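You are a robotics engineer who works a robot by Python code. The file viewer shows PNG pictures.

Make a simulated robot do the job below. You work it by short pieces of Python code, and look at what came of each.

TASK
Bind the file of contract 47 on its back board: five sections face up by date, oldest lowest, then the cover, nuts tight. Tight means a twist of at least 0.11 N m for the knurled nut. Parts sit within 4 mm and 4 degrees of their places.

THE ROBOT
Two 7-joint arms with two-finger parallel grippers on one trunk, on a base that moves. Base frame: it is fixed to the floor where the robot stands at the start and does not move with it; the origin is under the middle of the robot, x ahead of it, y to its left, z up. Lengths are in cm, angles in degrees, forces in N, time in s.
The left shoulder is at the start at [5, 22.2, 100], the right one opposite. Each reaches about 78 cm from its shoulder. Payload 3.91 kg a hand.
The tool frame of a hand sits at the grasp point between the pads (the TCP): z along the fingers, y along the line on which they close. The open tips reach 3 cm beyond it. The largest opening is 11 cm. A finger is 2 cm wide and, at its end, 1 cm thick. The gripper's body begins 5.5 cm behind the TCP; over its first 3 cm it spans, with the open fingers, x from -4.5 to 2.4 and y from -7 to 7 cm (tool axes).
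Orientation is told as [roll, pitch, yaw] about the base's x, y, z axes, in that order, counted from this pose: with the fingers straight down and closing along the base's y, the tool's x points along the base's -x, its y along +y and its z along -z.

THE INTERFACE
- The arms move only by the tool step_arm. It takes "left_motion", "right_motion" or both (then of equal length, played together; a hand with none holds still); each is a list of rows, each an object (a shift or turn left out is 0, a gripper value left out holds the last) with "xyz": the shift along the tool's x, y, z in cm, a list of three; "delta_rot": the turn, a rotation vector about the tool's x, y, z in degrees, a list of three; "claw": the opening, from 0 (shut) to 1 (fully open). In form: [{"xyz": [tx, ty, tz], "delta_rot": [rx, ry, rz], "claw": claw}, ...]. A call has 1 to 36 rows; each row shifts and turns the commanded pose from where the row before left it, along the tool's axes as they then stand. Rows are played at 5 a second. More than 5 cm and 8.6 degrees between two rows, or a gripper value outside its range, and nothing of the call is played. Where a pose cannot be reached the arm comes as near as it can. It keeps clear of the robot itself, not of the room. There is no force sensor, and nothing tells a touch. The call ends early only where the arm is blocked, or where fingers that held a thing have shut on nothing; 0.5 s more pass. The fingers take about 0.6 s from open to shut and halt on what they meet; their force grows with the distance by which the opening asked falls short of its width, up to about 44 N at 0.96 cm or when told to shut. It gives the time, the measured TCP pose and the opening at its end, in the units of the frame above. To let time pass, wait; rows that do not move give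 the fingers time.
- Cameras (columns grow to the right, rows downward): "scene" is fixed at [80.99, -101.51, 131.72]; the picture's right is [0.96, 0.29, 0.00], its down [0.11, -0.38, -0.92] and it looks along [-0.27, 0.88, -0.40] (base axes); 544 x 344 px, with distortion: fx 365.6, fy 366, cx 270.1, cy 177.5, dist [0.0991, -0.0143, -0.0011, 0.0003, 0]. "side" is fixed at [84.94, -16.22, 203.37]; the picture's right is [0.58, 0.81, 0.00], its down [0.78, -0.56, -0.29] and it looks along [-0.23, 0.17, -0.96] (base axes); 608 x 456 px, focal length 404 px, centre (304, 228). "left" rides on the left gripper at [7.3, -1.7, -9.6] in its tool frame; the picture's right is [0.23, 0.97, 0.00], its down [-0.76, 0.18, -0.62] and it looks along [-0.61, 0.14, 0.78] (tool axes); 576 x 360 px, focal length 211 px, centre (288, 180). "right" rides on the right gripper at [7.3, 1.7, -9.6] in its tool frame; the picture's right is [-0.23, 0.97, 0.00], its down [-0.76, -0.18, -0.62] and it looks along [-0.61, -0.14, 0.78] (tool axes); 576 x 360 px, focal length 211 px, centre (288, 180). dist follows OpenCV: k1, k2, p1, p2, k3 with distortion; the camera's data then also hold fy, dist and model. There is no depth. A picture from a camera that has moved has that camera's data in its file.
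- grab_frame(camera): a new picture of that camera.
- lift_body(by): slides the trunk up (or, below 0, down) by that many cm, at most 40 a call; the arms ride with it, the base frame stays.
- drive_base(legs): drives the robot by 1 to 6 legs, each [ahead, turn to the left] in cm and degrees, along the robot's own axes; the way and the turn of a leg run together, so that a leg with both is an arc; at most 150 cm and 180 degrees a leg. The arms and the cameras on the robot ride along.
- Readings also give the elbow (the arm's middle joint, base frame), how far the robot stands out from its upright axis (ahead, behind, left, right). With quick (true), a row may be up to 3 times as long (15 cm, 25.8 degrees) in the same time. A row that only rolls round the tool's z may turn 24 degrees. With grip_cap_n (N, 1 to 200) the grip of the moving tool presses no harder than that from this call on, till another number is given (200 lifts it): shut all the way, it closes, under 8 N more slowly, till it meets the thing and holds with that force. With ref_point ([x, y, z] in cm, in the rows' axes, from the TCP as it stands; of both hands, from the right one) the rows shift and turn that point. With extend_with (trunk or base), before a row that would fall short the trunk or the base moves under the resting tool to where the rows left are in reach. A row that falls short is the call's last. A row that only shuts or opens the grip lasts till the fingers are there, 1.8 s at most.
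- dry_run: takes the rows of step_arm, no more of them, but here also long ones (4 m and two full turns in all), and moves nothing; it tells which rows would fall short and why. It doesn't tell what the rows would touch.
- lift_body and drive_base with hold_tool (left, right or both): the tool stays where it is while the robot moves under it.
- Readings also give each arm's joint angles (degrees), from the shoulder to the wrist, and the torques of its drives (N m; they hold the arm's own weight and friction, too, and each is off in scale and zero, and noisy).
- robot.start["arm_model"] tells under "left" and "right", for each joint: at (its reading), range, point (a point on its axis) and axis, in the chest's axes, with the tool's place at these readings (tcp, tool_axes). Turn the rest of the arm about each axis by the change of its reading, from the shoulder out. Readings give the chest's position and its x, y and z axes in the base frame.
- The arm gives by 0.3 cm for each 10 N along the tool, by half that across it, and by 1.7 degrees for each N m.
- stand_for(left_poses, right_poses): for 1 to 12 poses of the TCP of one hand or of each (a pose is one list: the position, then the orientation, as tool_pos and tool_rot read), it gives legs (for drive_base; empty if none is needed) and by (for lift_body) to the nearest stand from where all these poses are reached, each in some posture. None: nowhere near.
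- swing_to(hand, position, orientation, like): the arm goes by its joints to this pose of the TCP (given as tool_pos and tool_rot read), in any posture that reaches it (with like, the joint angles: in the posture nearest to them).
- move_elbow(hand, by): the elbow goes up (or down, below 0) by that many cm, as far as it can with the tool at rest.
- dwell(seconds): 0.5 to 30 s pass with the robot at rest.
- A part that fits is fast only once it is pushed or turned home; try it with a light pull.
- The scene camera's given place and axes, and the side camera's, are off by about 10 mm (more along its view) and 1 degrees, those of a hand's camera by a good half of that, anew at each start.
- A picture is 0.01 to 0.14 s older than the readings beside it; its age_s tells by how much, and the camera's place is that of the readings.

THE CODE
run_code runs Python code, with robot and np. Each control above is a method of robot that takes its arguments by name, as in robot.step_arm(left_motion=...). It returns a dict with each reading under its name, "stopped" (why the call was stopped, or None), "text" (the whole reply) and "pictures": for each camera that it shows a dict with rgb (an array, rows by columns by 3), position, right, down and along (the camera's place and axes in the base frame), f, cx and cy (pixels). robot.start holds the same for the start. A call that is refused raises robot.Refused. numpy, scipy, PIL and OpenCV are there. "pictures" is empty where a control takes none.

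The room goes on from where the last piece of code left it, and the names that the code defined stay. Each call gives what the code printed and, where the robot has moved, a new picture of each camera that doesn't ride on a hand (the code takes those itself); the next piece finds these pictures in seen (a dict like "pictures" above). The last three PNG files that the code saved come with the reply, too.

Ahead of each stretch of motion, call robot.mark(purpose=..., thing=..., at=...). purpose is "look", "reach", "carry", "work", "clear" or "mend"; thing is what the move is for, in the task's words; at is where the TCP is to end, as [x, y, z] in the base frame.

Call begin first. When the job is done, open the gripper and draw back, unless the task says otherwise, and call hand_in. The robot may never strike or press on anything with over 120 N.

Request:
begin()

```text
The code runs in /workdir/runs/start0.
time: 0.0
left_tool_pos: [36.23, 17.92, 114.8]
left_tool_rot: [0.1, -0.1, 0.0]
left_opening: 11.01
left_joint angles: [143.9, 35.3, -100.0, 83.9, 133.1, -115.2, 54.7]
left_joint torques: [8.53, -2.52, 2.28, -2.4, 0.11, 0.05, 0.02]
left_elbow: [20.16, 37.73, 120.33]
right_tool_pos: [33.56, -6.19, 123.34]
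right_tool_rot: [0.2, 0.0, 0.1]
right_opening: 10.97
right_joint angles: [163.4, 4.6, -127.6, 56.8, -17.6, 115.2, -136.9]
right_joint torques: [7.52, 2.46, 1.61, -4.59, 0.02, -0.03, 0.01]
right_elbow: [14.99, -22.79, 127.88]
trunk travel left (down, up): [-24.2, 24.0]
robot x, y, heading: [-0.02, 0.1, -0.0]
stands out: [40.9, 29.3, 44.6, 30.5]
chest position: [0.0, 0.01, 100.04]
chest axes: [[1.0, 0.0, 0.0], [0.0, 1.0, 0.0], [0.0, 0.0, 1.0]]
at 0 s; pictures: scene, side
```

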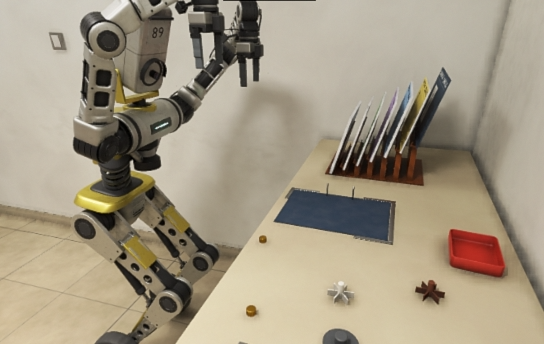

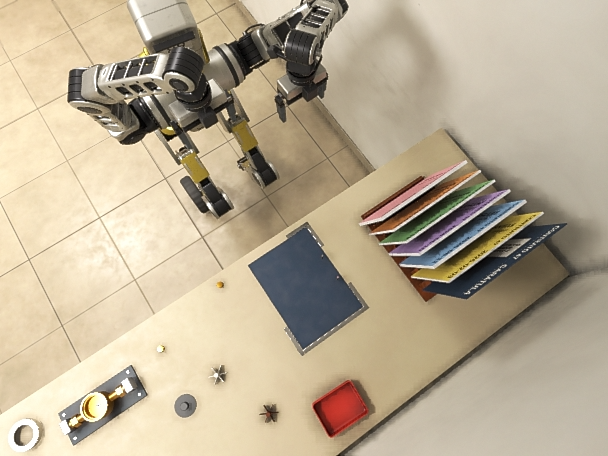

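```python
from PIL import Image
import cv2, json
print(robot.start.keys())
for k,v in robot.start.items():
    if k not in ('pictures','text'): print(k, v)
P=robot.start['pictures']
for k,v in P.items():
    print(k,{a:b for a,b in v.items() if a!='rgb'})
def save(im,name,s=1,box=None):
    I=Image.fromarray(np.asarray(im).astype(np.uint8))
    if box: I=I.crop(box)
    I=I.resize((int(I.width*s),int(I.height*s)),Image.LANCZOS)
    I.save(name)
save(P['side']['rgb'],'a.png',5,(340,120,590,330))
save(P['scene']['rgb'],'b.png',5,(240,50,480,270))
save(P['side']['rgb'],'c.png',4,(130,200,400,450))
```

```text
dict_keys(['stopped', 'text', 'time', 'left_tool_pos', 'left_tool_rot', 'left_opening', 'left_joint angles', 'left_joint torques', 'left_elbow', 'right_tool_pos', 'right_tool_rot', 'right_opening', 'right_joint angles', 'right_joint torques', 'right_elbow', 'trunk travel left (down, up)', 'robot x, y, heading', 'stands out', 'chest position', 'chest axes', 'pictures', 'arm_model'])
stopped None
time 0.0
left_tool_pos [36.23, 17.92, 114.8]
left_tool_rot [0.1, -0.1, 0.0]
left_opening 11.01
left_joint angles [143.9, 35.3, -100.0, 83.9, 133.1, -115.2, 54.7]
left_joint torques [8.53, -2.52, 2.28, -2.4, 0.11, 0.05, 0.02]
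left_elbow [20.16, 37.73, 120.33]
right_tool_pos [33.56, -6.19, 123.34]
right_tool_rot [0.2, 0.0, 0.1]
right_opening 10.97
right_joint angles [163.4, 4.6, -127.6, 56.8, -17.6, 115.2, -136.9]
right_joint torques [7.52, 2.46, 1.61, -4.59, 0.02, -0.03, 0.01]
right_elbow [14.99, -22.79, 127.88]
trunk travel left (down, up) [-24.2, 24.0]
robot x, y, heading [-0.02, 0.1, -0.0]
stands out [40.9, 29.3, 44.6, 30.5]
chest position [0.0, 0.01, 100.04]
chest axes [[1.0, 0.0, 0.0], [0.0, 1.0, 0.0], [0.0, 0.0, 1.0]]
arm_model {'left': {'at': [143.95, 35.27, -100.03, 83.9, 133.1, -115.17, 54.67], 'range': [[-66.0, 170.0], [-23.0, 147.0], [-147.0, 147.0], [2.0, 144.0], [-164.0, 164.0], [-115.0, 115.0], [-172.0, 172.0]], 'point': [[5.0, 15.78, 0.0], [5.0, 22.22, 0.0], [9.29, 27.38, 5.89], [20.25, 37.8, 20.36], [25.93, 32.32, 25.51], [36.19, 17.86, 33.84], [36.19, 17.86, 28.34]], 'axis': [[0.0, -1.0, 0.0], [-0.8085, 0.0, 0.5885], [-0.4805, -0.5774, -0.6601], [0.7369, 0.1422, -0.6608], [-0.5238, 0.7381, -0.4253], [-0.8155, -0.5787, 0.0], [0.0, 0.0, 1.0]], 'slides': [False, False, False, False, False, False, False], 'tcp': [36.19, 17.86, 14.84], 'tool_axes': [[-1.0, -0.0005, 0.0], [-0.0005, 1.0, 0.0], [0.0, 0.0, -1.0]]}, 'right': {'at': [163.37, 4.59, -127.59, 56.83, -17.6, 115.16, -136.89], 'range': [[-66.0, 170.0], [-23.0, 147.0], [-147.0, 147.0], [2.0, 144.0], [-164.0, 164.0], [-115.0, 115.0], [-172.0, 172.0]], 'point': [[5.0, -15.78, 0.0], [5.0, -22.22, 0.0], [7.55, -22.94, 8.53], [14.7, -23.03, 28.2], [20.6, -18.34, 33.86], [33.54, -6.24, 42.22], [33.55, -6.23, 36.72]], 'axis': [[0.0, -1.0, 0.0], [0.9582, 0.0, -0.2863], [0.2853, -0.0801, 0.9551], [-0.7453, 0.608, 0.2736], [0.6606, 0.6174, 0.4272], [-0.6829, 0.7305, 0.0003], [0.0015, 0.0017, -1.0]], 'slides': [False, False, False, False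, False, False, False], 'tcp': [33.57, -6.21, 23.22], 'tool_axes': [[-1.0, 0.0007, -0.0015], [0.0007, 1.0, 0.0017], [0.0015, 0.0017, -1.0]]}}
scene {'position': array([  80.99, -101.51,  131.72]), 'right': array([0.9573, 0.289 , 0.    ]), 'down': array([ 0.1149, -0.3805, -0.9176]), 'along': array([-0.2652,  0.8785, -0.3974]), 'f': 365.6, 'cx': 270.1, 'cy': 177.5, 'fy': 366.0, 'dist': array([ 0.0991, -0.0143, -0.0011,  0.0003,  0.    ]), 'model': 'radial', 'age_s': 0.064}
right {'position': array([ 26.22,  -4.54, 132.74]), 'right': array([0.2256, 0.9742, 0.0032]), 'down': array([ 0.7608, -0.1782,  0.6241]), 'along': array([ 0.6085, -0.1384, -0.7813]), 'f': 211.3, 'cx': 288.0, 'cy': 180.0, 'age_s': 0.053}
left {'position': array([ 29.  ,  16.12, 124.58]), 'right': array([-0.2273,  0.9738,  0.001 ]), 'down': array([0.7623, 0.1772, 0.6224]), 'along': array([ 0.6059,  0.1422, -0.7827]), 'f': 211.3, 'cx': 288.0, 'cy': 180.0, 'age_s': 0.05}
side {'position': array([ 84.94, -16.22, 203.37]), 'right': array([0.5814, 0.8136, 0.    ]), 'down': array([ 0.7795, -0.557 , -0.2866]), 'along': array([-0.2332,  0.1666, -0.958 ]), 'f': 403.8, 'cx': 304.0, 'cy': 228.0, 'age_s': 0.058}
at 0 s; pictures: a.png, b.png, c.png
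```

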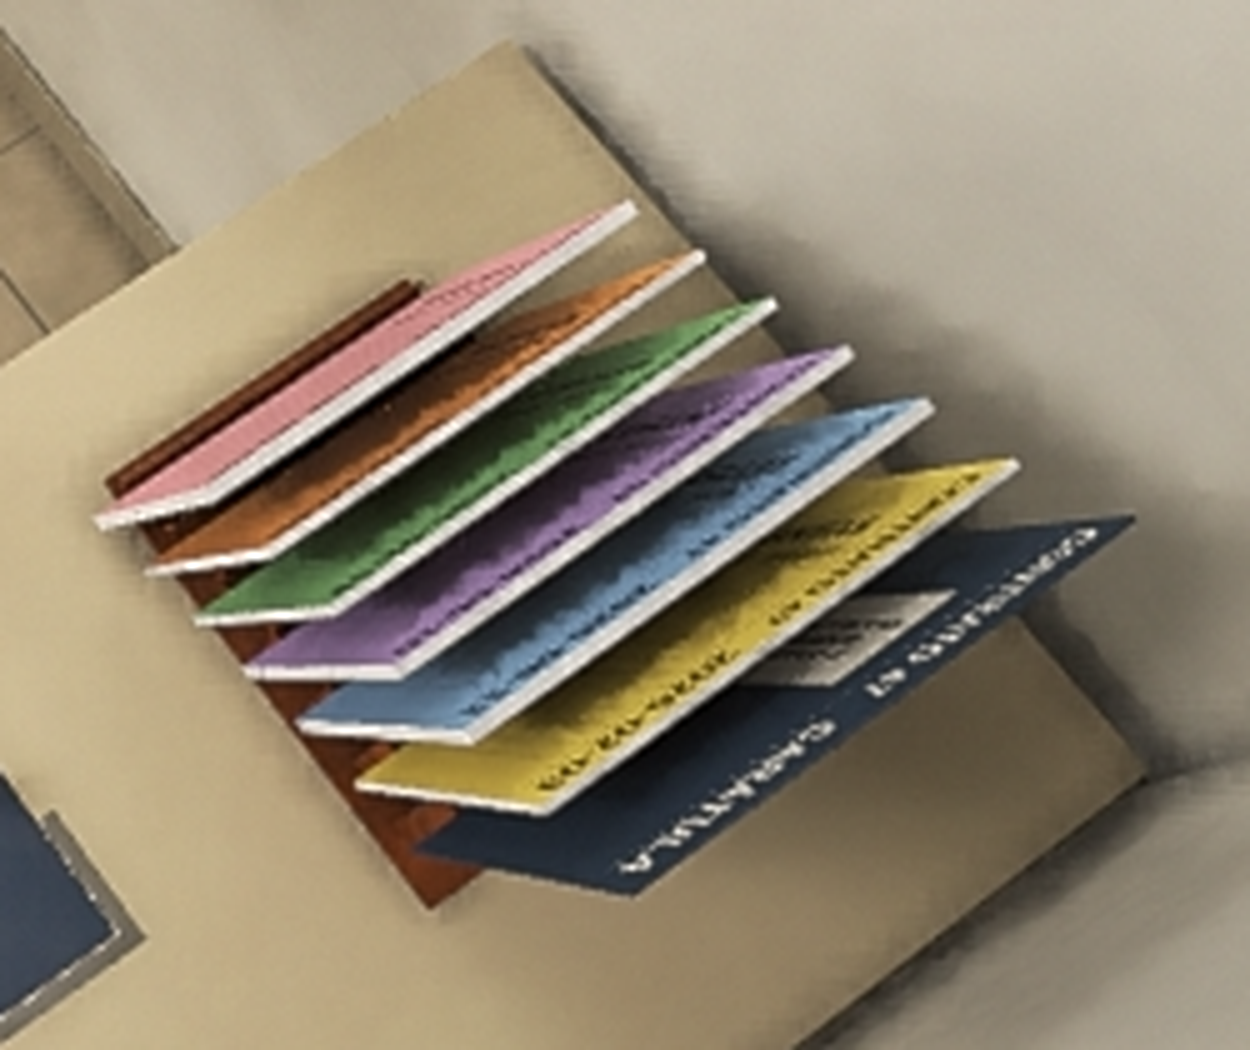

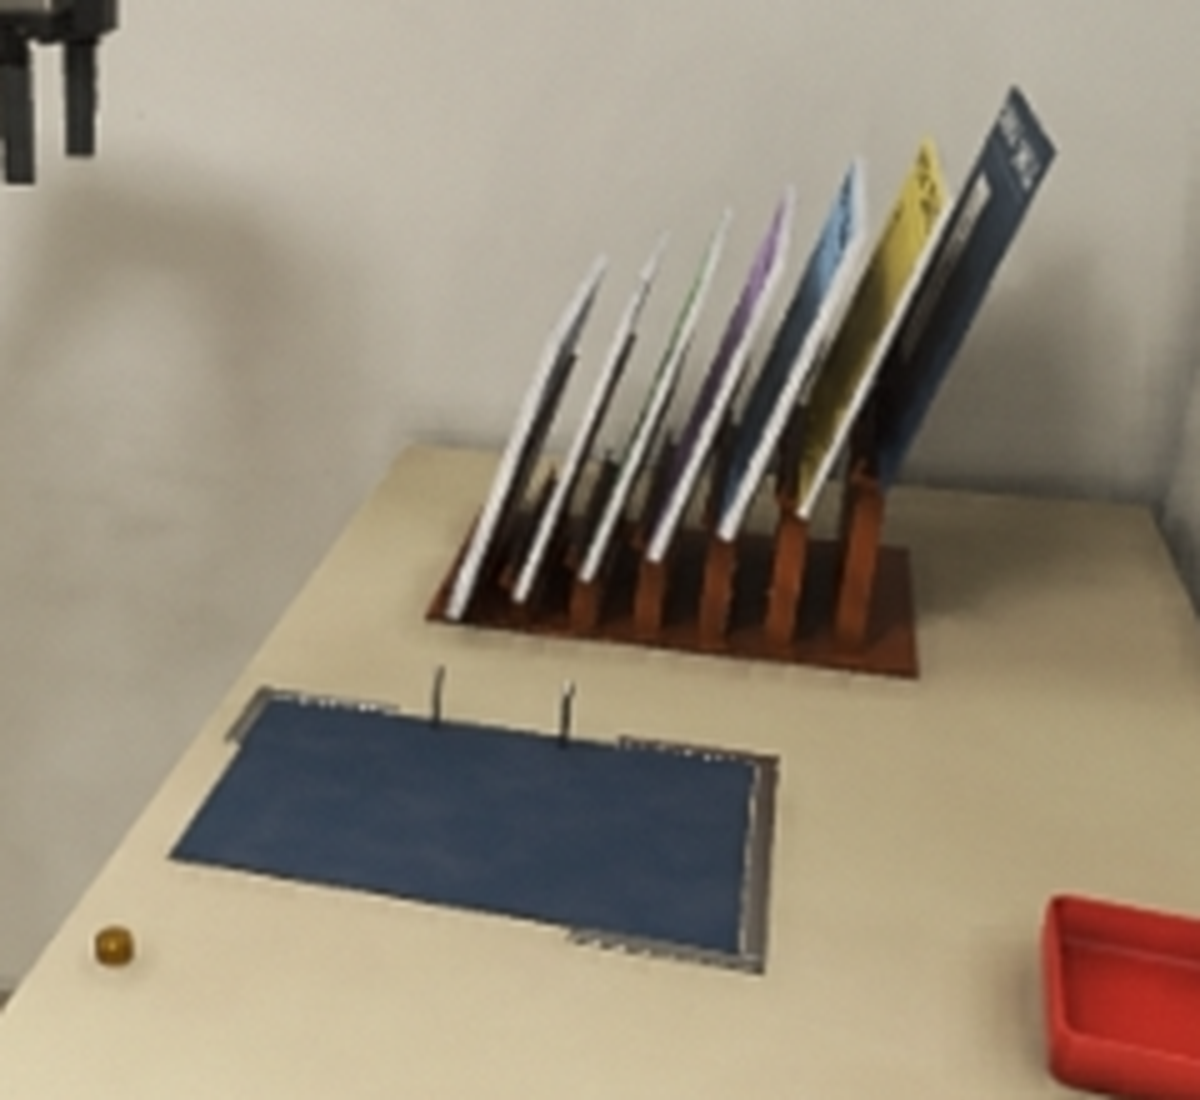

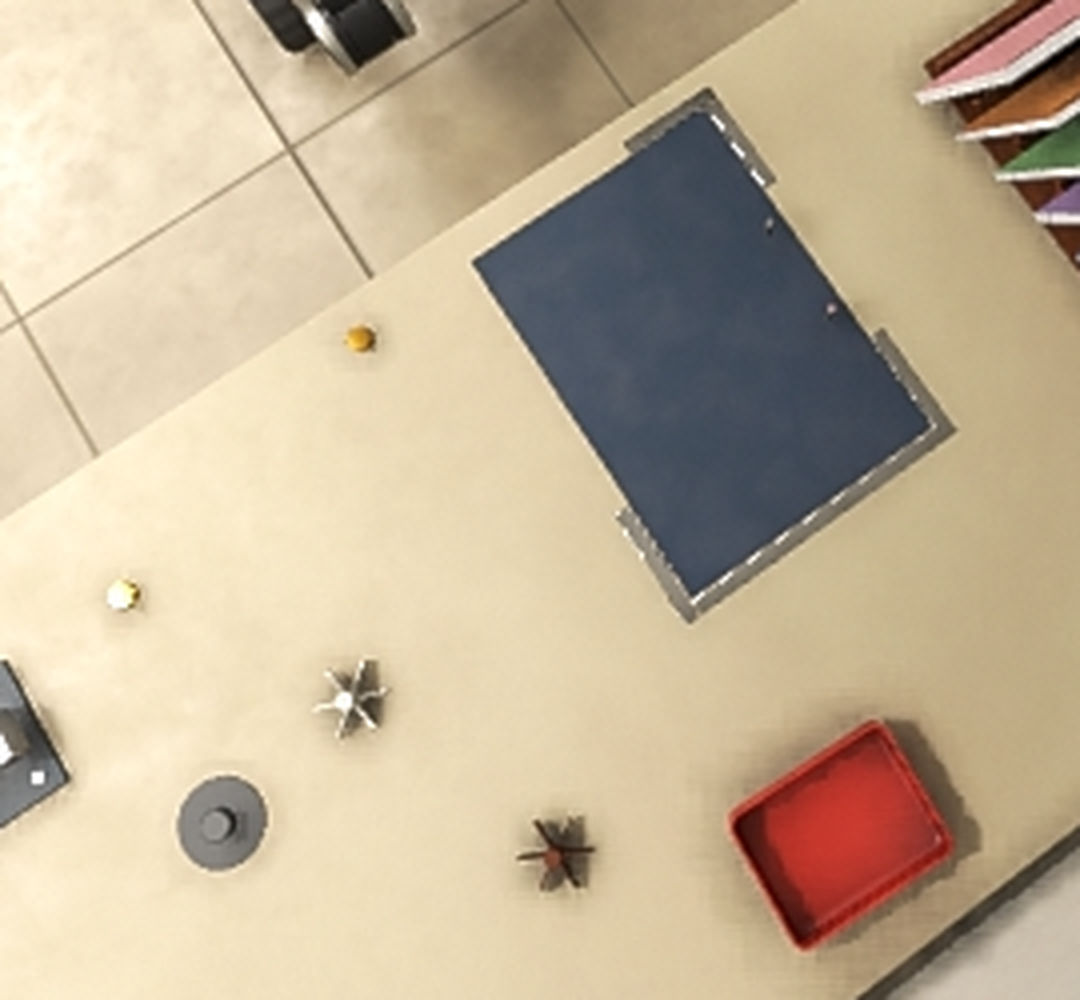

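```python
save(P['left']['rgb'],'a.png',2.5)
save(P['right']['rgb'],'b.png',2.5)
save(P['scene']['rgb'],'c.png',2.5)
```

```text
at 0 s; pictures: a.png, b.png, c.png
```

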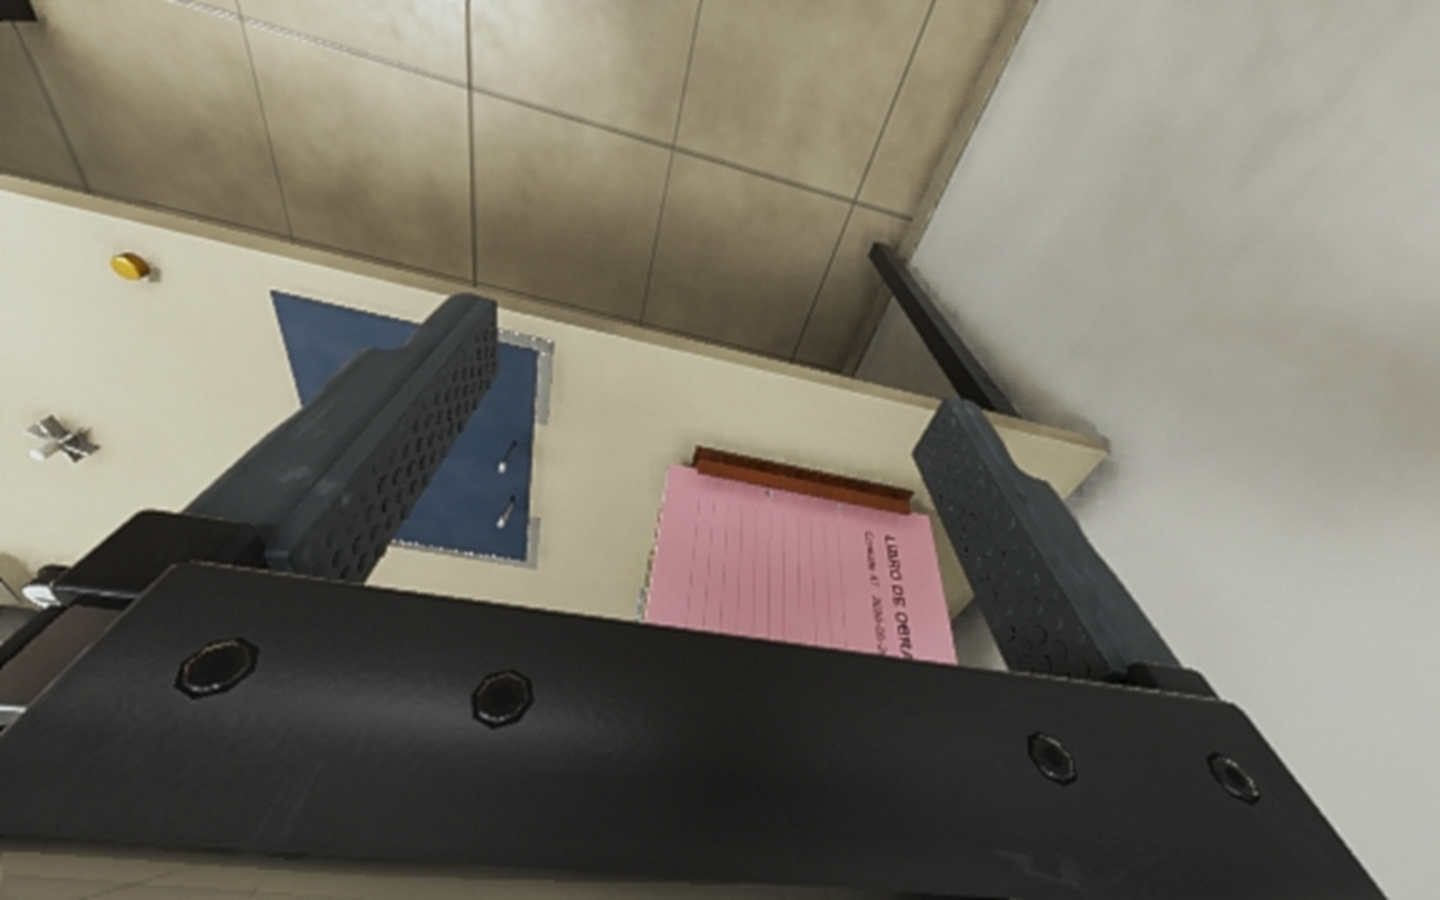

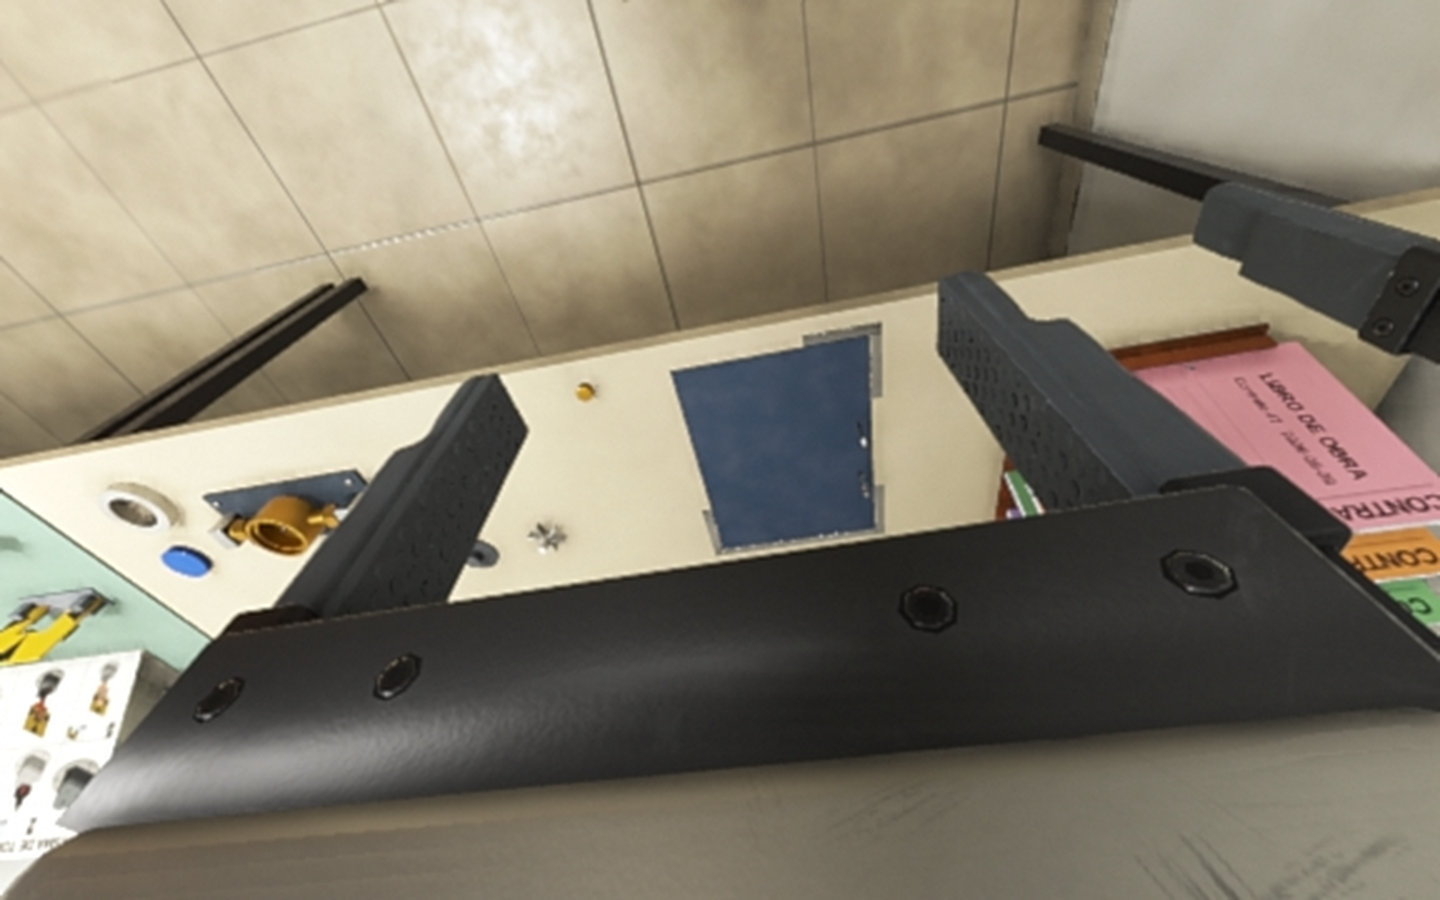

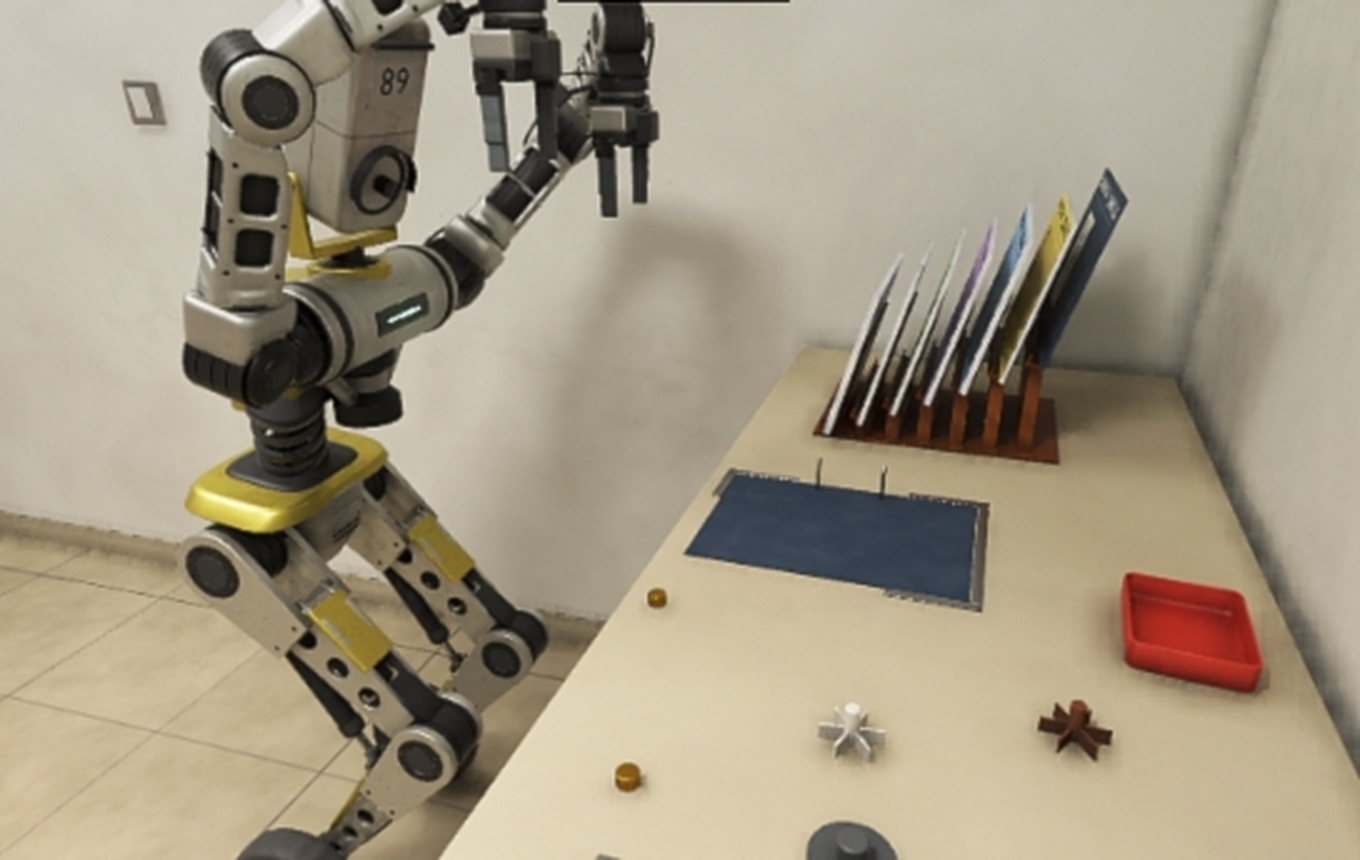

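```python
from scipy.spatial.transform import Rotation as Rot
from scipy.optimize import least_squares
np.set_printoptions(precision=2,suppress=True,linewidth=150)
def camR(c): return np.array([c['right'],c['down'],c['along']]).T
def ray(c,uv):
    fy=c.get('fy',c['f'])
    x=(uv[0]-c['cx'])/c['f']; y=(uv[1]-c['cy'])/fy
    if 'dist' in c:
        p=cv2.undistortPoints(np.array([[[x,y]]],float),np.eye(3),np.array(c['dist'],float))[0,0]; x,y=p
    d=camR(c)@np.array([x,y,1.]); return np.array(c['position'],float),d/np.linalg.norm(d)
def proj(c,X):
    X=np.atleast_2d(np.array(X,float))
    q=(X-np.array(c['position']))@camR(c)
    x=q[:,0]/q[:,2]; y=q[:,1]/q[:,2]
    if 'dist' in c:
        k1,k2,p1,p2,k3=c['dist']; r2=x*x+y*y; f=1+k1*r2+k2*r2**2+k3*r2**3
        x,y=x*f+2*p1*x*y+p2*(r2+2*x*x), y*f+p1*(r2+2*y*y)+2*p2*x*y
    o=np.stack([x*c['f']+c['cx'],y*c.get('fy',c['f'])+c['cy']],1)
    return o[0] if len(o)==1 else o
def tri(obs):
    A=np.zeros((3,3));b=np.zeros(3)
    for c,uv in obs:
        o,d=ray(c,uv); M=np.eye(3)-np.outer(d,d); A+=M; b+=M@o
    X=np.linalg.solve(A,b)
    return X,[np.round(proj(c,X)-np.array(uv),1) for c,uv in obs]
def onz(c,uv,z):
    o,d=ray(c,uv); return o+d*(z-o[2])/d[2]
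S,D,L,R_=P['scene'],P['side'],P['left'],P['right']
sb=lambda u,v:(240+u/5,50+v/5)
da=lambda u,v:(340+u/5,120+v/5)
dc=lambda u,v:(130+u/4,200+v/4)
h=lambda u,v:(u/2.5,v/2.5)
pts={
'board near right':[(S,sb(169,857)),(D,dc(472,262)),(L,h(271,291)),(R_,h(671,371))],
'frame near left':[(S,sb(262,687)),(D,dc(708,87)),(L,h(554,341)),(R_,h(882,323))],
'frame far left':[(S,sb(779,757)),(D,dc(957,430)),(L,h(537,568)),(R_,h(884,532))],
'frame far right':[(S,sb(764,972)),(D,dc(691,623))],
'nut1':[(S,sb(114,945)),(D,dc(360,338)),(L,h(130,266)),(R_,h(585,392))],
'nut2':[(S,h(628,776)),(D,dc(123,594))],
'post1 top':[(S,sb(441,667)),(L,h(501,470)),(R_,h(863,442))],
'post2 top':[(S,sb(569,683)),(L,h(500,526)),(R_,h(868,492))],
'post1 base':[(S,sb(436,726)),(L,h(515,442))],
'post2 base':[(S,sb(564,746)),(L,h(513,497))],
'pink bot right':[(S,sb(450,617)),(D,da(97,518)),(L,h(668,465))],
'pink top right':[(S,sb(552,338)),(D,da(208,490))],
'pink top left':[(S,sb(600,257)),(D,da(630,201))],
'yel top left':[(S,sb(927,136)),(D,da(1014,459))],
'yel top right':[(S,sb(947,205)),(D,da(545,805))],
'yel bot right':[(S,sb(800,514)),(D,da(357,782))],
'cov top left':[(S,sb(1015,86)),(D,da(1136,516))],
'cov top right':[(S,sb(1056,152)),(D,da(636,897))],
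'cov bot right':[(S,sb(885,492)),(D,da(415,850))],
'rack near right':[(S,sb(426,618)),(D,da(106,484)),],
'rack far right':[(S,sb(918,676)),(D,da(432,910)),],
'table far-left near':[(S,sb(408,445)),(D,da(514,40)),(L,h(1108,452))],
}
for k,o in pts.items(): print(k,*tri(o))
```

```text
board near right [ 55.17 -16.6   80.28] [array([-4.3, -1. ]), array([-1. ,  2.2]), array([5.3, 1.8]), array([0.7, 1.6])]
frame near left [54.65  6.92 80.02] [array([-4.1, -0.5]), array([0.8, 2.6]), array([2.6, 1.4]), array([-0.1,  1.3])]
frame far left [87.58  5.97 80.32] [array([-3.5, -1. ]), array([0.1, 3.8]), array([ 1.7, -0.1]), array([0.2, 0.5])]
frame far right [ 87.   -17.7   79.63] [array([-3. , -0.6]), array([1.2, 2.1])]
nut1 [ 55.2  -26.78  80.91] [array([-4.9, -1.3]), array([-1.3,  2.2]), array([6.3, 2.4]), array([1.2, 1.3])]
nut2 [ 61.12 -50.08  80.37] [array([-2.8, -0.9]), array([1.3, 1.4])]
post1 top [67.59  3.13 84.29] [array([-2.3,  1. ]), array([2.2, 0.1]), array([-0.4,  2.8])]
post2 top [75.54  3.02 84.48] [array([-1.7,  0.6]), array([ 2.4, -0.4]), array([-1.1,  2.4])]
post1 base [67.78  2.93 80.35] [array([-1.5,  0.9]), array([0.4, 2.1])]
post2 base [75.85  2.59 80.38] [array([-1. ,  0.7]), array([0.2, 1.3])]
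pink bot right [65.51 19.47 81.64] [array([-3.2, -1.1]), array([1., 4.]), array([1.7, 0.4])]
pink top right [ 70.91  19.74 101.81] [array([-3. , -0.6]), array([2.4, 3. ])]
pink top left [ 71.51  49.6  101.16] [array([-3.2, -0.6]), array([2.9, 3.5])]
yel top left [ 93.76  49.18 110.88] [array([-3.2, -0.1]), array([3. , 3.6])]
yel top right [ 93.01  19.46 111.08] [array([-3.2, -0.1]), array([2.2, 3.2])]
yel bot right [87.59 19.44 91.27] [array([-3.2, -0.4]), array([2.1, 2.9])]
cov top left [ 98.8   49.3  114.35] [array([-3.6,  0.1]), array([3.3, 4. ])]
cov top right [ 98.07  18.75 114.3 ] [array([-3.2,  0.1]), array([2.2, 3.2])]
cov bot right [92.28 18.93 93.35] [array([-3.4, -0.3]), array([2.1, 3.2])]
rack near right [63.58 22.41 79.98] [array([-2.8, -0.7]), array([2. , 2.5])]
rack far right [96.45 21.71 79.86] [array([-3.4, -0.4]), array([1.9, 3. ])]
table far-left near [54.65 65.58 79.43] [array([-3. , -0.7]), array([3. , 2.5]), array([-0.9,  0. ])]
at 0 s; pictures: none, as the robot has not moved
```

```python
for uv in [dc(0,520),dc(372,277),dc(633,105),dc(797,0)]: print('D',onz(D,uv,80))
for uv in [dc(472,262),dc(708,87)]: print('Dboard',onz(D,uv,80.3))
for uv in [h(0,190),h(290,251),h(700,350),h(900,400)]: print('L',onz(L,uv,80))
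print(onz(L,h(271,291),80.3))
for uv in [h(0,468),h(600,356),h(900,298)]: print('R',onz(R_,uv,80))
print(onz(R_,h(671,371),80.3))
save(D['rgb'],'a.png',4,(60,0,360,240))
save(S['rgb'],'b.png',4,(50,60,290,344))
AM=robot.start['arm_model']
def fk(side,q,full=False):
    m=AM[side]; Rm=np.eye(3); t=np.zeros(3); pts=[]
    for i in range(7):
        a=np.array(m['axis'][i]); a=a/np.linalg.norm(a); p=np.array(m['point'][i])
        pts.append(Rm@p+t)
        Ri=Rot.from_rotvec(a*np.radians(q[i]-m['at'][i])).as_matrix()
        t=Rm@(p-Ri@p)+t; Rm=Rm@Ri
    T=Rm@np.array(m['tcp'])+t; A=Rm@np.array(m['tool_axes']).T
    return (T,A,np.array(pts)) if full else (T,A)
for s in ('left','right'):
    print(s,*fk(s,[0]*7,True),sep='\n')
```

```text
D [ 50.6  -55.09  80.  ]
D [ 51.18 -22.91  80.  ]
D [51.51  1.48 80.  ]
D [51.95 17.46 80.  ]
Dboard [ 54.76 -15.96  80.3 ]
Dboard [53.84  7.17 80.3 ]
L [ 51.1 -35.9  80. ]
L [ 51.06 -15.29  80.  ]
L [52.28 19.67 80.  ]
L [53.18 40.35 80.  ]
[ 54.98 -17.58  80.3 ]
R [  48.78 -106.12   80.  ]
R [ 51.13 -23.91  80.  ]
R [51.85  8.91 80.  ]
[ 54.62 -16.65  80.3 ]
left
[  5.    22.22 -77.56]
[[-1.  0.  0.]
 [ 0.  1. -0.]
 [-0. -0. -1.]]
[[  5.    15.78   0.  ]
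 [  5.    22.22   0.  ]
 [  5.    22.23  -8.93]
 [  7.    22.23 -29.76]
 [  5.    22.22 -38.97]
 [  5.    22.22 -58.56]
 [  5.    22.22 -64.06]]
right
[  5.01 -22.23 -77.57]
[[-1.  0.  0.]
 [ 0.  1.  0.]
 [-0.  0. -1.]]
[[  5.   -15.78   0.  ]
 [  5.   -22.22   0.  ]
 [  5.   -22.23  -8.93]
 [  7.   -22.23 -29.77]
 [  5.   -22.23 -38.98]
 [  5.01 -22.23 -58.57]
 [  5.01 -22.23 -64.07]]
at 0 s; pictures: a.png, b.png
```

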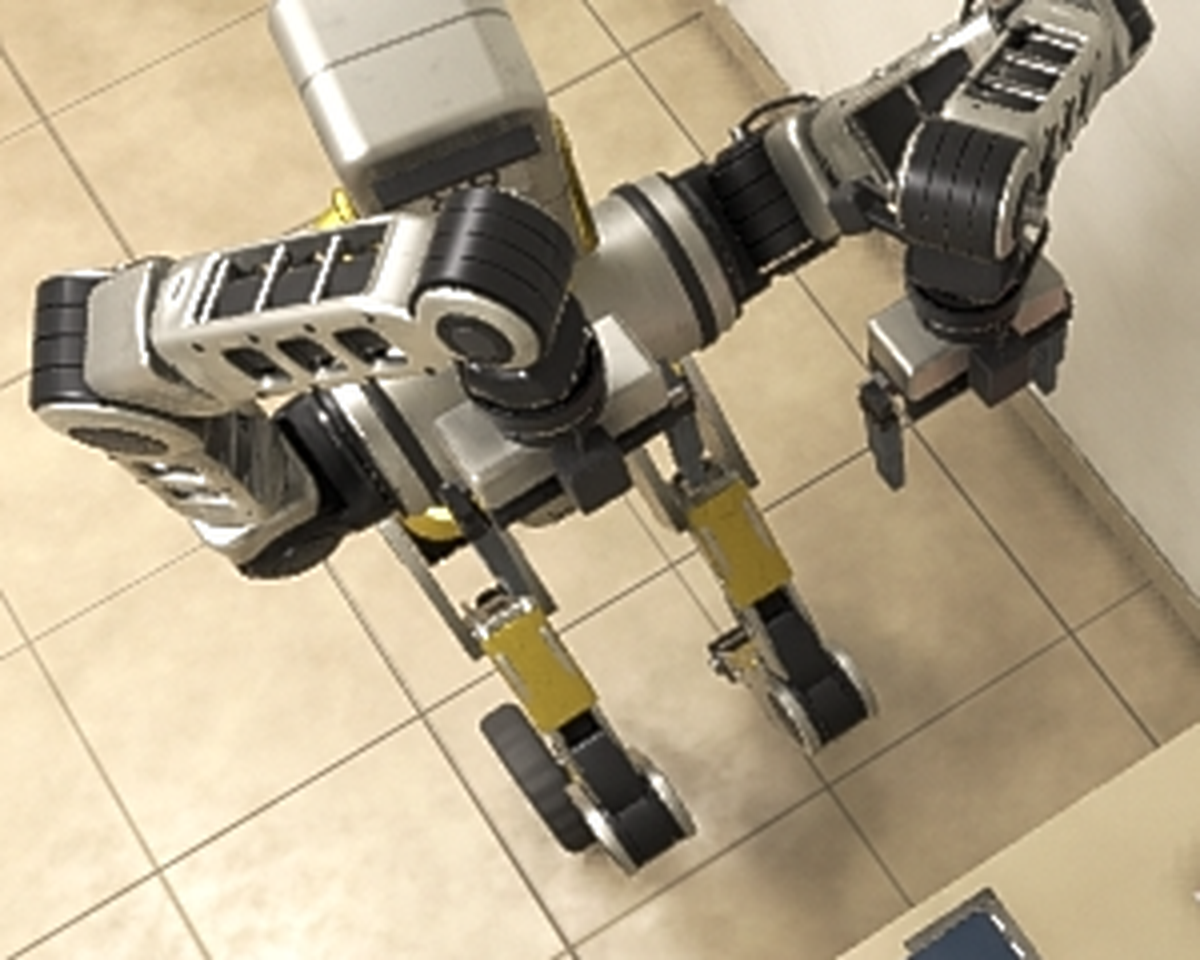

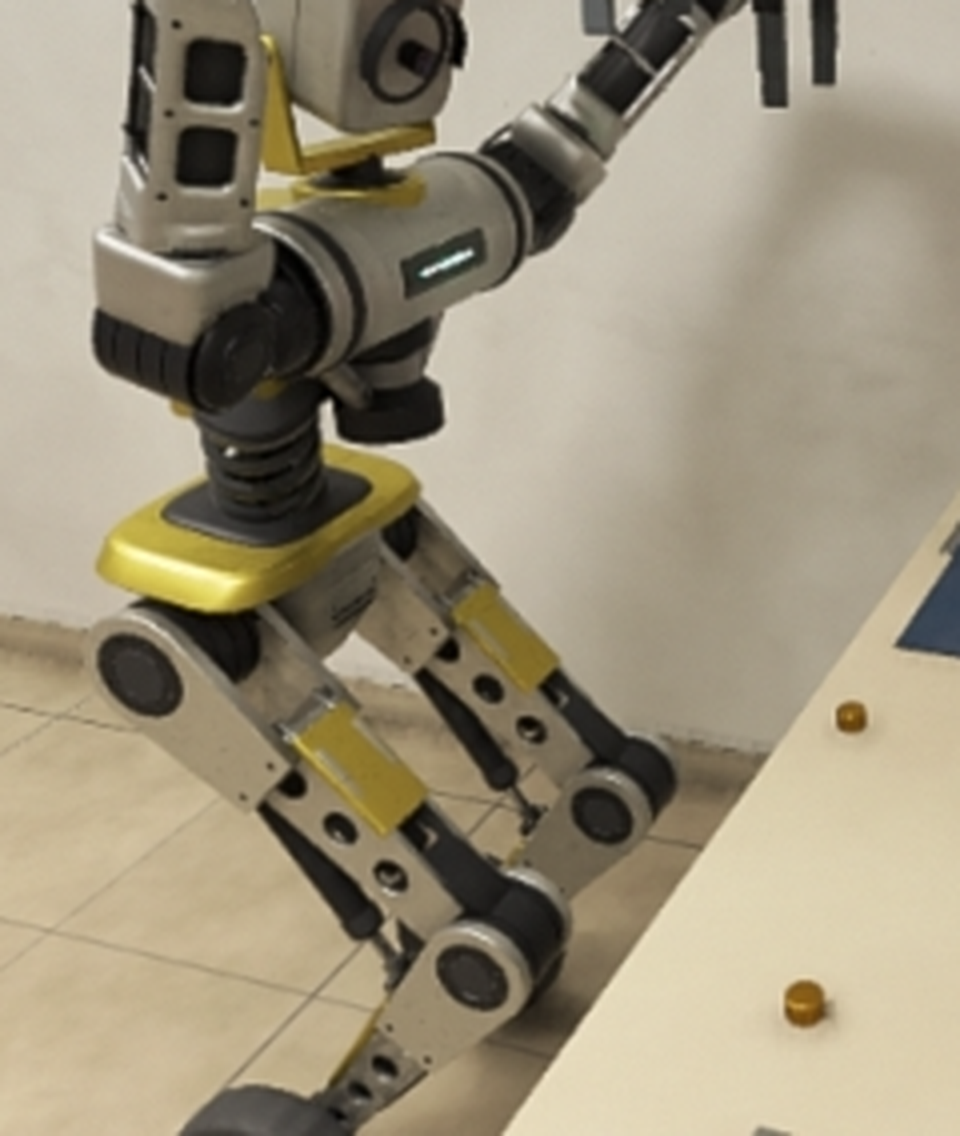

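```python
R0=np.diag([-1.,1,-1])
def rpy2R(r): return Rot.from_euler('xyz',r,degrees=True).as_matrix()@R0
def R2rpy(A): return Rot.from_matrix(A@R0.T).as_euler('xyz',degrees=True)
def unit(v): v=np.array(v,float); return v/np.linalg.norm(v)
def axes(z,y):
    z=unit(z); y=np.array(y,float); y=unit(y-z*(y@z)); return np.array([np.cross(y,z),y,z]).T
Al=rpy2R(robot.start['left_tool_rot']); pl=np.array(robot.start['left_tool_pos'])
Lt=dict(position=Al.T@(L['position']-pl),right=Al.T@L['right'],down=Al.T@L['down'],along=Al.T@L['along'],f=L['f'],cx=288,cy=180)
print(Lt)
def onx(c,uv,x):
    o,d=ray(c,uv); return o+d*(x-o[0])/d[0]
for n,uv,x in [('rail l',(175,565),2.4),('rail r',(1240,703),2.4),('carrier',(145,512),1.6),('carrier in',(255,525),1.6),('carrier back',(60,580),1.6),('tip in',(495,300),1),('tip out',(452,295),1),('step',(402,348),1),('step out',(365,351),1),('root out',(183,512),1),('root in',(285,560),1),('r tip in',(945,400),1),('r tip out',(978,405),1),('r step',(1015,470),1),('r step out',(1047,483),1)]:
    print(n,onx(Lt,h(*uv),x))
lean=np.radians(15)
u=np.array([np.sin(lean),0,np.cos(lean)]); n=np.array([-np.cos(lean),0,np.sin(lean)])
for sgn in (1,-1):
    Ar=axes([0,1,0],sgn*n); Ap=axes([1,0,0],[0,0,sgn])
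    pose=lambda p,A:[float(x) for x in list(p)+list(R2rpy(A))]
    place=[pose([56.5,-6,83],Ap),pose([53,-6,87],Ap)]
    for nm,xs,zs in [('purple',81.5,97),('yellow',90.3,101),('cover',95,103.5)]:
        rack=[pose([xs,20,zs],Ar),pose([68,20,91.5],Ar)]
        for hand in ('left','right'):
            try:
                r=robot.stand_for(**{hand+'_poses':place+rack}); print(sgn,nm,hand,r['text'])
            except Exception as e: print(sgn,nm,hand,'ERR',e)
```

```text
{'position': array([ 7.21, -1.78, -9.8 ]), 'right': array([0.23, 0.97, 0.  ]), 'down': array([-0.76,  0.18, -0.62]), 'along': array([-0.6 ,  0.14,  0.78]), 'f': 211.3, 'cx': 288, 'cy': 180}
rail l [ 2.4  -5.73 -6.69]
rail r [ 2.4   5.86 -6.66]
carrier [ 1.6  -7.14 -5.56]
carrier in [ 1.6  -6.03 -5.52]
carrier back [ 1.6  -7.16 -6.51]
tip in [ 1.   -5.94  2.51]
tip out [ 1.   -6.86  2.31]
step [ 1.   -6.8  -0.34]
step out [ 1.   -7.32 -0.69]
root out [ 1.   -7.34 -5.02]
root in [ 1.   -5.86 -5.52]
r tip in [1.   5.9  2.23]
r tip out [1.   6.94 2.34]
r step [ 1.    6.7  -0.47]
r step out [ 1.    7.38 -0.74]
1 purple left legs: [[0.0, -38.7], [48.02, 0.0], [0.0, 38.7]]
by: 10.0
1 purple right legs: [[0.0, 31.0], [43.73, 0.0], [0.0, -31.0]]
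by: 10.0
1 yellow left legs: [[0.0, -38.7], [48.02, 0.0], [0.0, 38.7]]
by: 10.0
1 yellow right legs: [[0.0, 31.0], [43.73, 0.0], [0.0, -31.0]]
by: 10.0
1 cover left legs: [[0.0, -38.7], [48.02, 0.0], [0.0, 38.7]]
by: 10.0
1 cover right legs: [[0.0, 31.0], [43.73, 0.0], [0.0, -31.0]]
by: 10.0
-1 purple left legs: [[0.0, -45.0], [31.82, 0.0], [0.0, 15.0]]
by: 10.0
-1 purple right legs: [[0.0, 21.8], [40.39, 0.0], [0.0, -21.8]]
by: 10.0
-1 yellow left legs: [[0.0, -45.0], [42.43, 0.0], [0.0, 15.0]]
by: 10.0
-1 yellow right legs: [[0.0, 31.0], [43.73, 0.0], [0.0, -31.0]]
by: 10.0
-1 cover left legs: [[0.0, -45.0], [42.43, 0.0], [0.0, 15.0]]
by: 10.0
-1 cover right legs: [[0.0, 26.6], [33.54, 0.0], [0.0, 3.4]]
by: 10.0
at 0 s; pictures: scene, side
```

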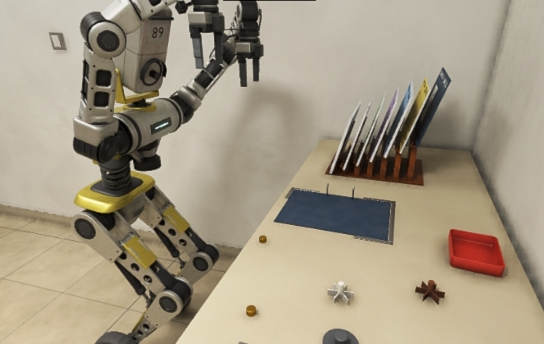

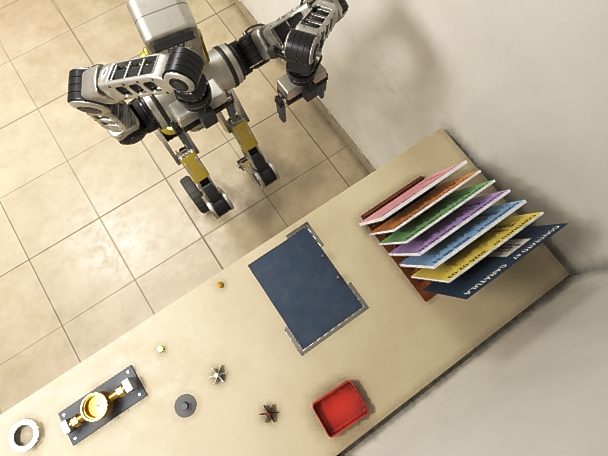

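```python
sb2=lambda u,v:(50+u/4,60+v/4); da2=lambda u,v:(60+u/4,v/4)
print('knee',tri([(S,sb2(470,972)),(D,da2(605,832))]))
print('kneeL inner',tri([(S,sb2(602,815)),(D,da2(790,712))]))
def ony(c,uv,y):
    o,d=ray(c,uv); return o+d*(y-o[1])/d[1]
for nm,uv,y in [('hip',(140,675),-20),('plate front corner',(235,612),-21),('plate back',(97,575),-20),('plate top',(245,565),-19),('plate far',(420,485),18),('lidar front',(443,410),0),('lidar bottom',(390,435),0),('shoulder',(232,362),-22.2),('chest front',(445,262),0),('head front',(462,45),0),('yellow thigh top',(335,708),-14),('yellow thigh bot',(410,815),-14),('bracket',(320,695),-14)]:
    print(nm,ony(S,sb2(*uv),y))
print('wall',onz(D,(372,170),0),onz(D,(322,105),0),onz(L,h(850,372),0),onz(L,h(1025,0),0))
print('table leg foot',onz(L,h(878,248),0),onz(R_,h(1042,133),0),onz(R_,h(360,283),0))
print('edge low',onx(L,h(290,238),51.4),onx(L,h(700,338),52.1))
```

```text
knee (array([ 16.16, -14.66,  40.29]), [array([-3.3, -1.1]), array([2.1, 1.9])])
kneeL inner (array([16.26,  9.19, 39.81]), [array([-3.6, -1.3]), array([2.6, 2.5])])
hip [ -5.18 -20.    69.34]
plate front corner [  5.85 -21.    77.26]
plate back [ -7.06 -20.    78.01]
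plate top [  5.72 -19.    80.22]
plate far [-4.73 18.   69.74]
lidar front [11.44  0.   86.48]
lidar bottom [ 5.9   0.   83.53]
shoulder [ 10.82 -22.2   98.06]
chest front [13.45 -0.   99.53]
head front [ 17.38   0.   116.55]
yellow thigh top [  7.35 -14.    64.73]
yellow thigh bot [ 13.06 -14.    55.19]
bracket [  6.1  -14.    65.77]
wall [30.09 68.87  0.  ] [-18.93  70.79   0.  ] [91.32 66.8   0.  ] [12.41 68.66  0.  ]
table leg foot [59.08 60.77  0.  ] [59.52 60.15  0.  ] [  55.21 -105.5     0.  ]
edge low [ 51.4  -17.21  76.86] [52.1  19.58 77.92]
at 0 s; pictures: none, as the robot has not moved
```

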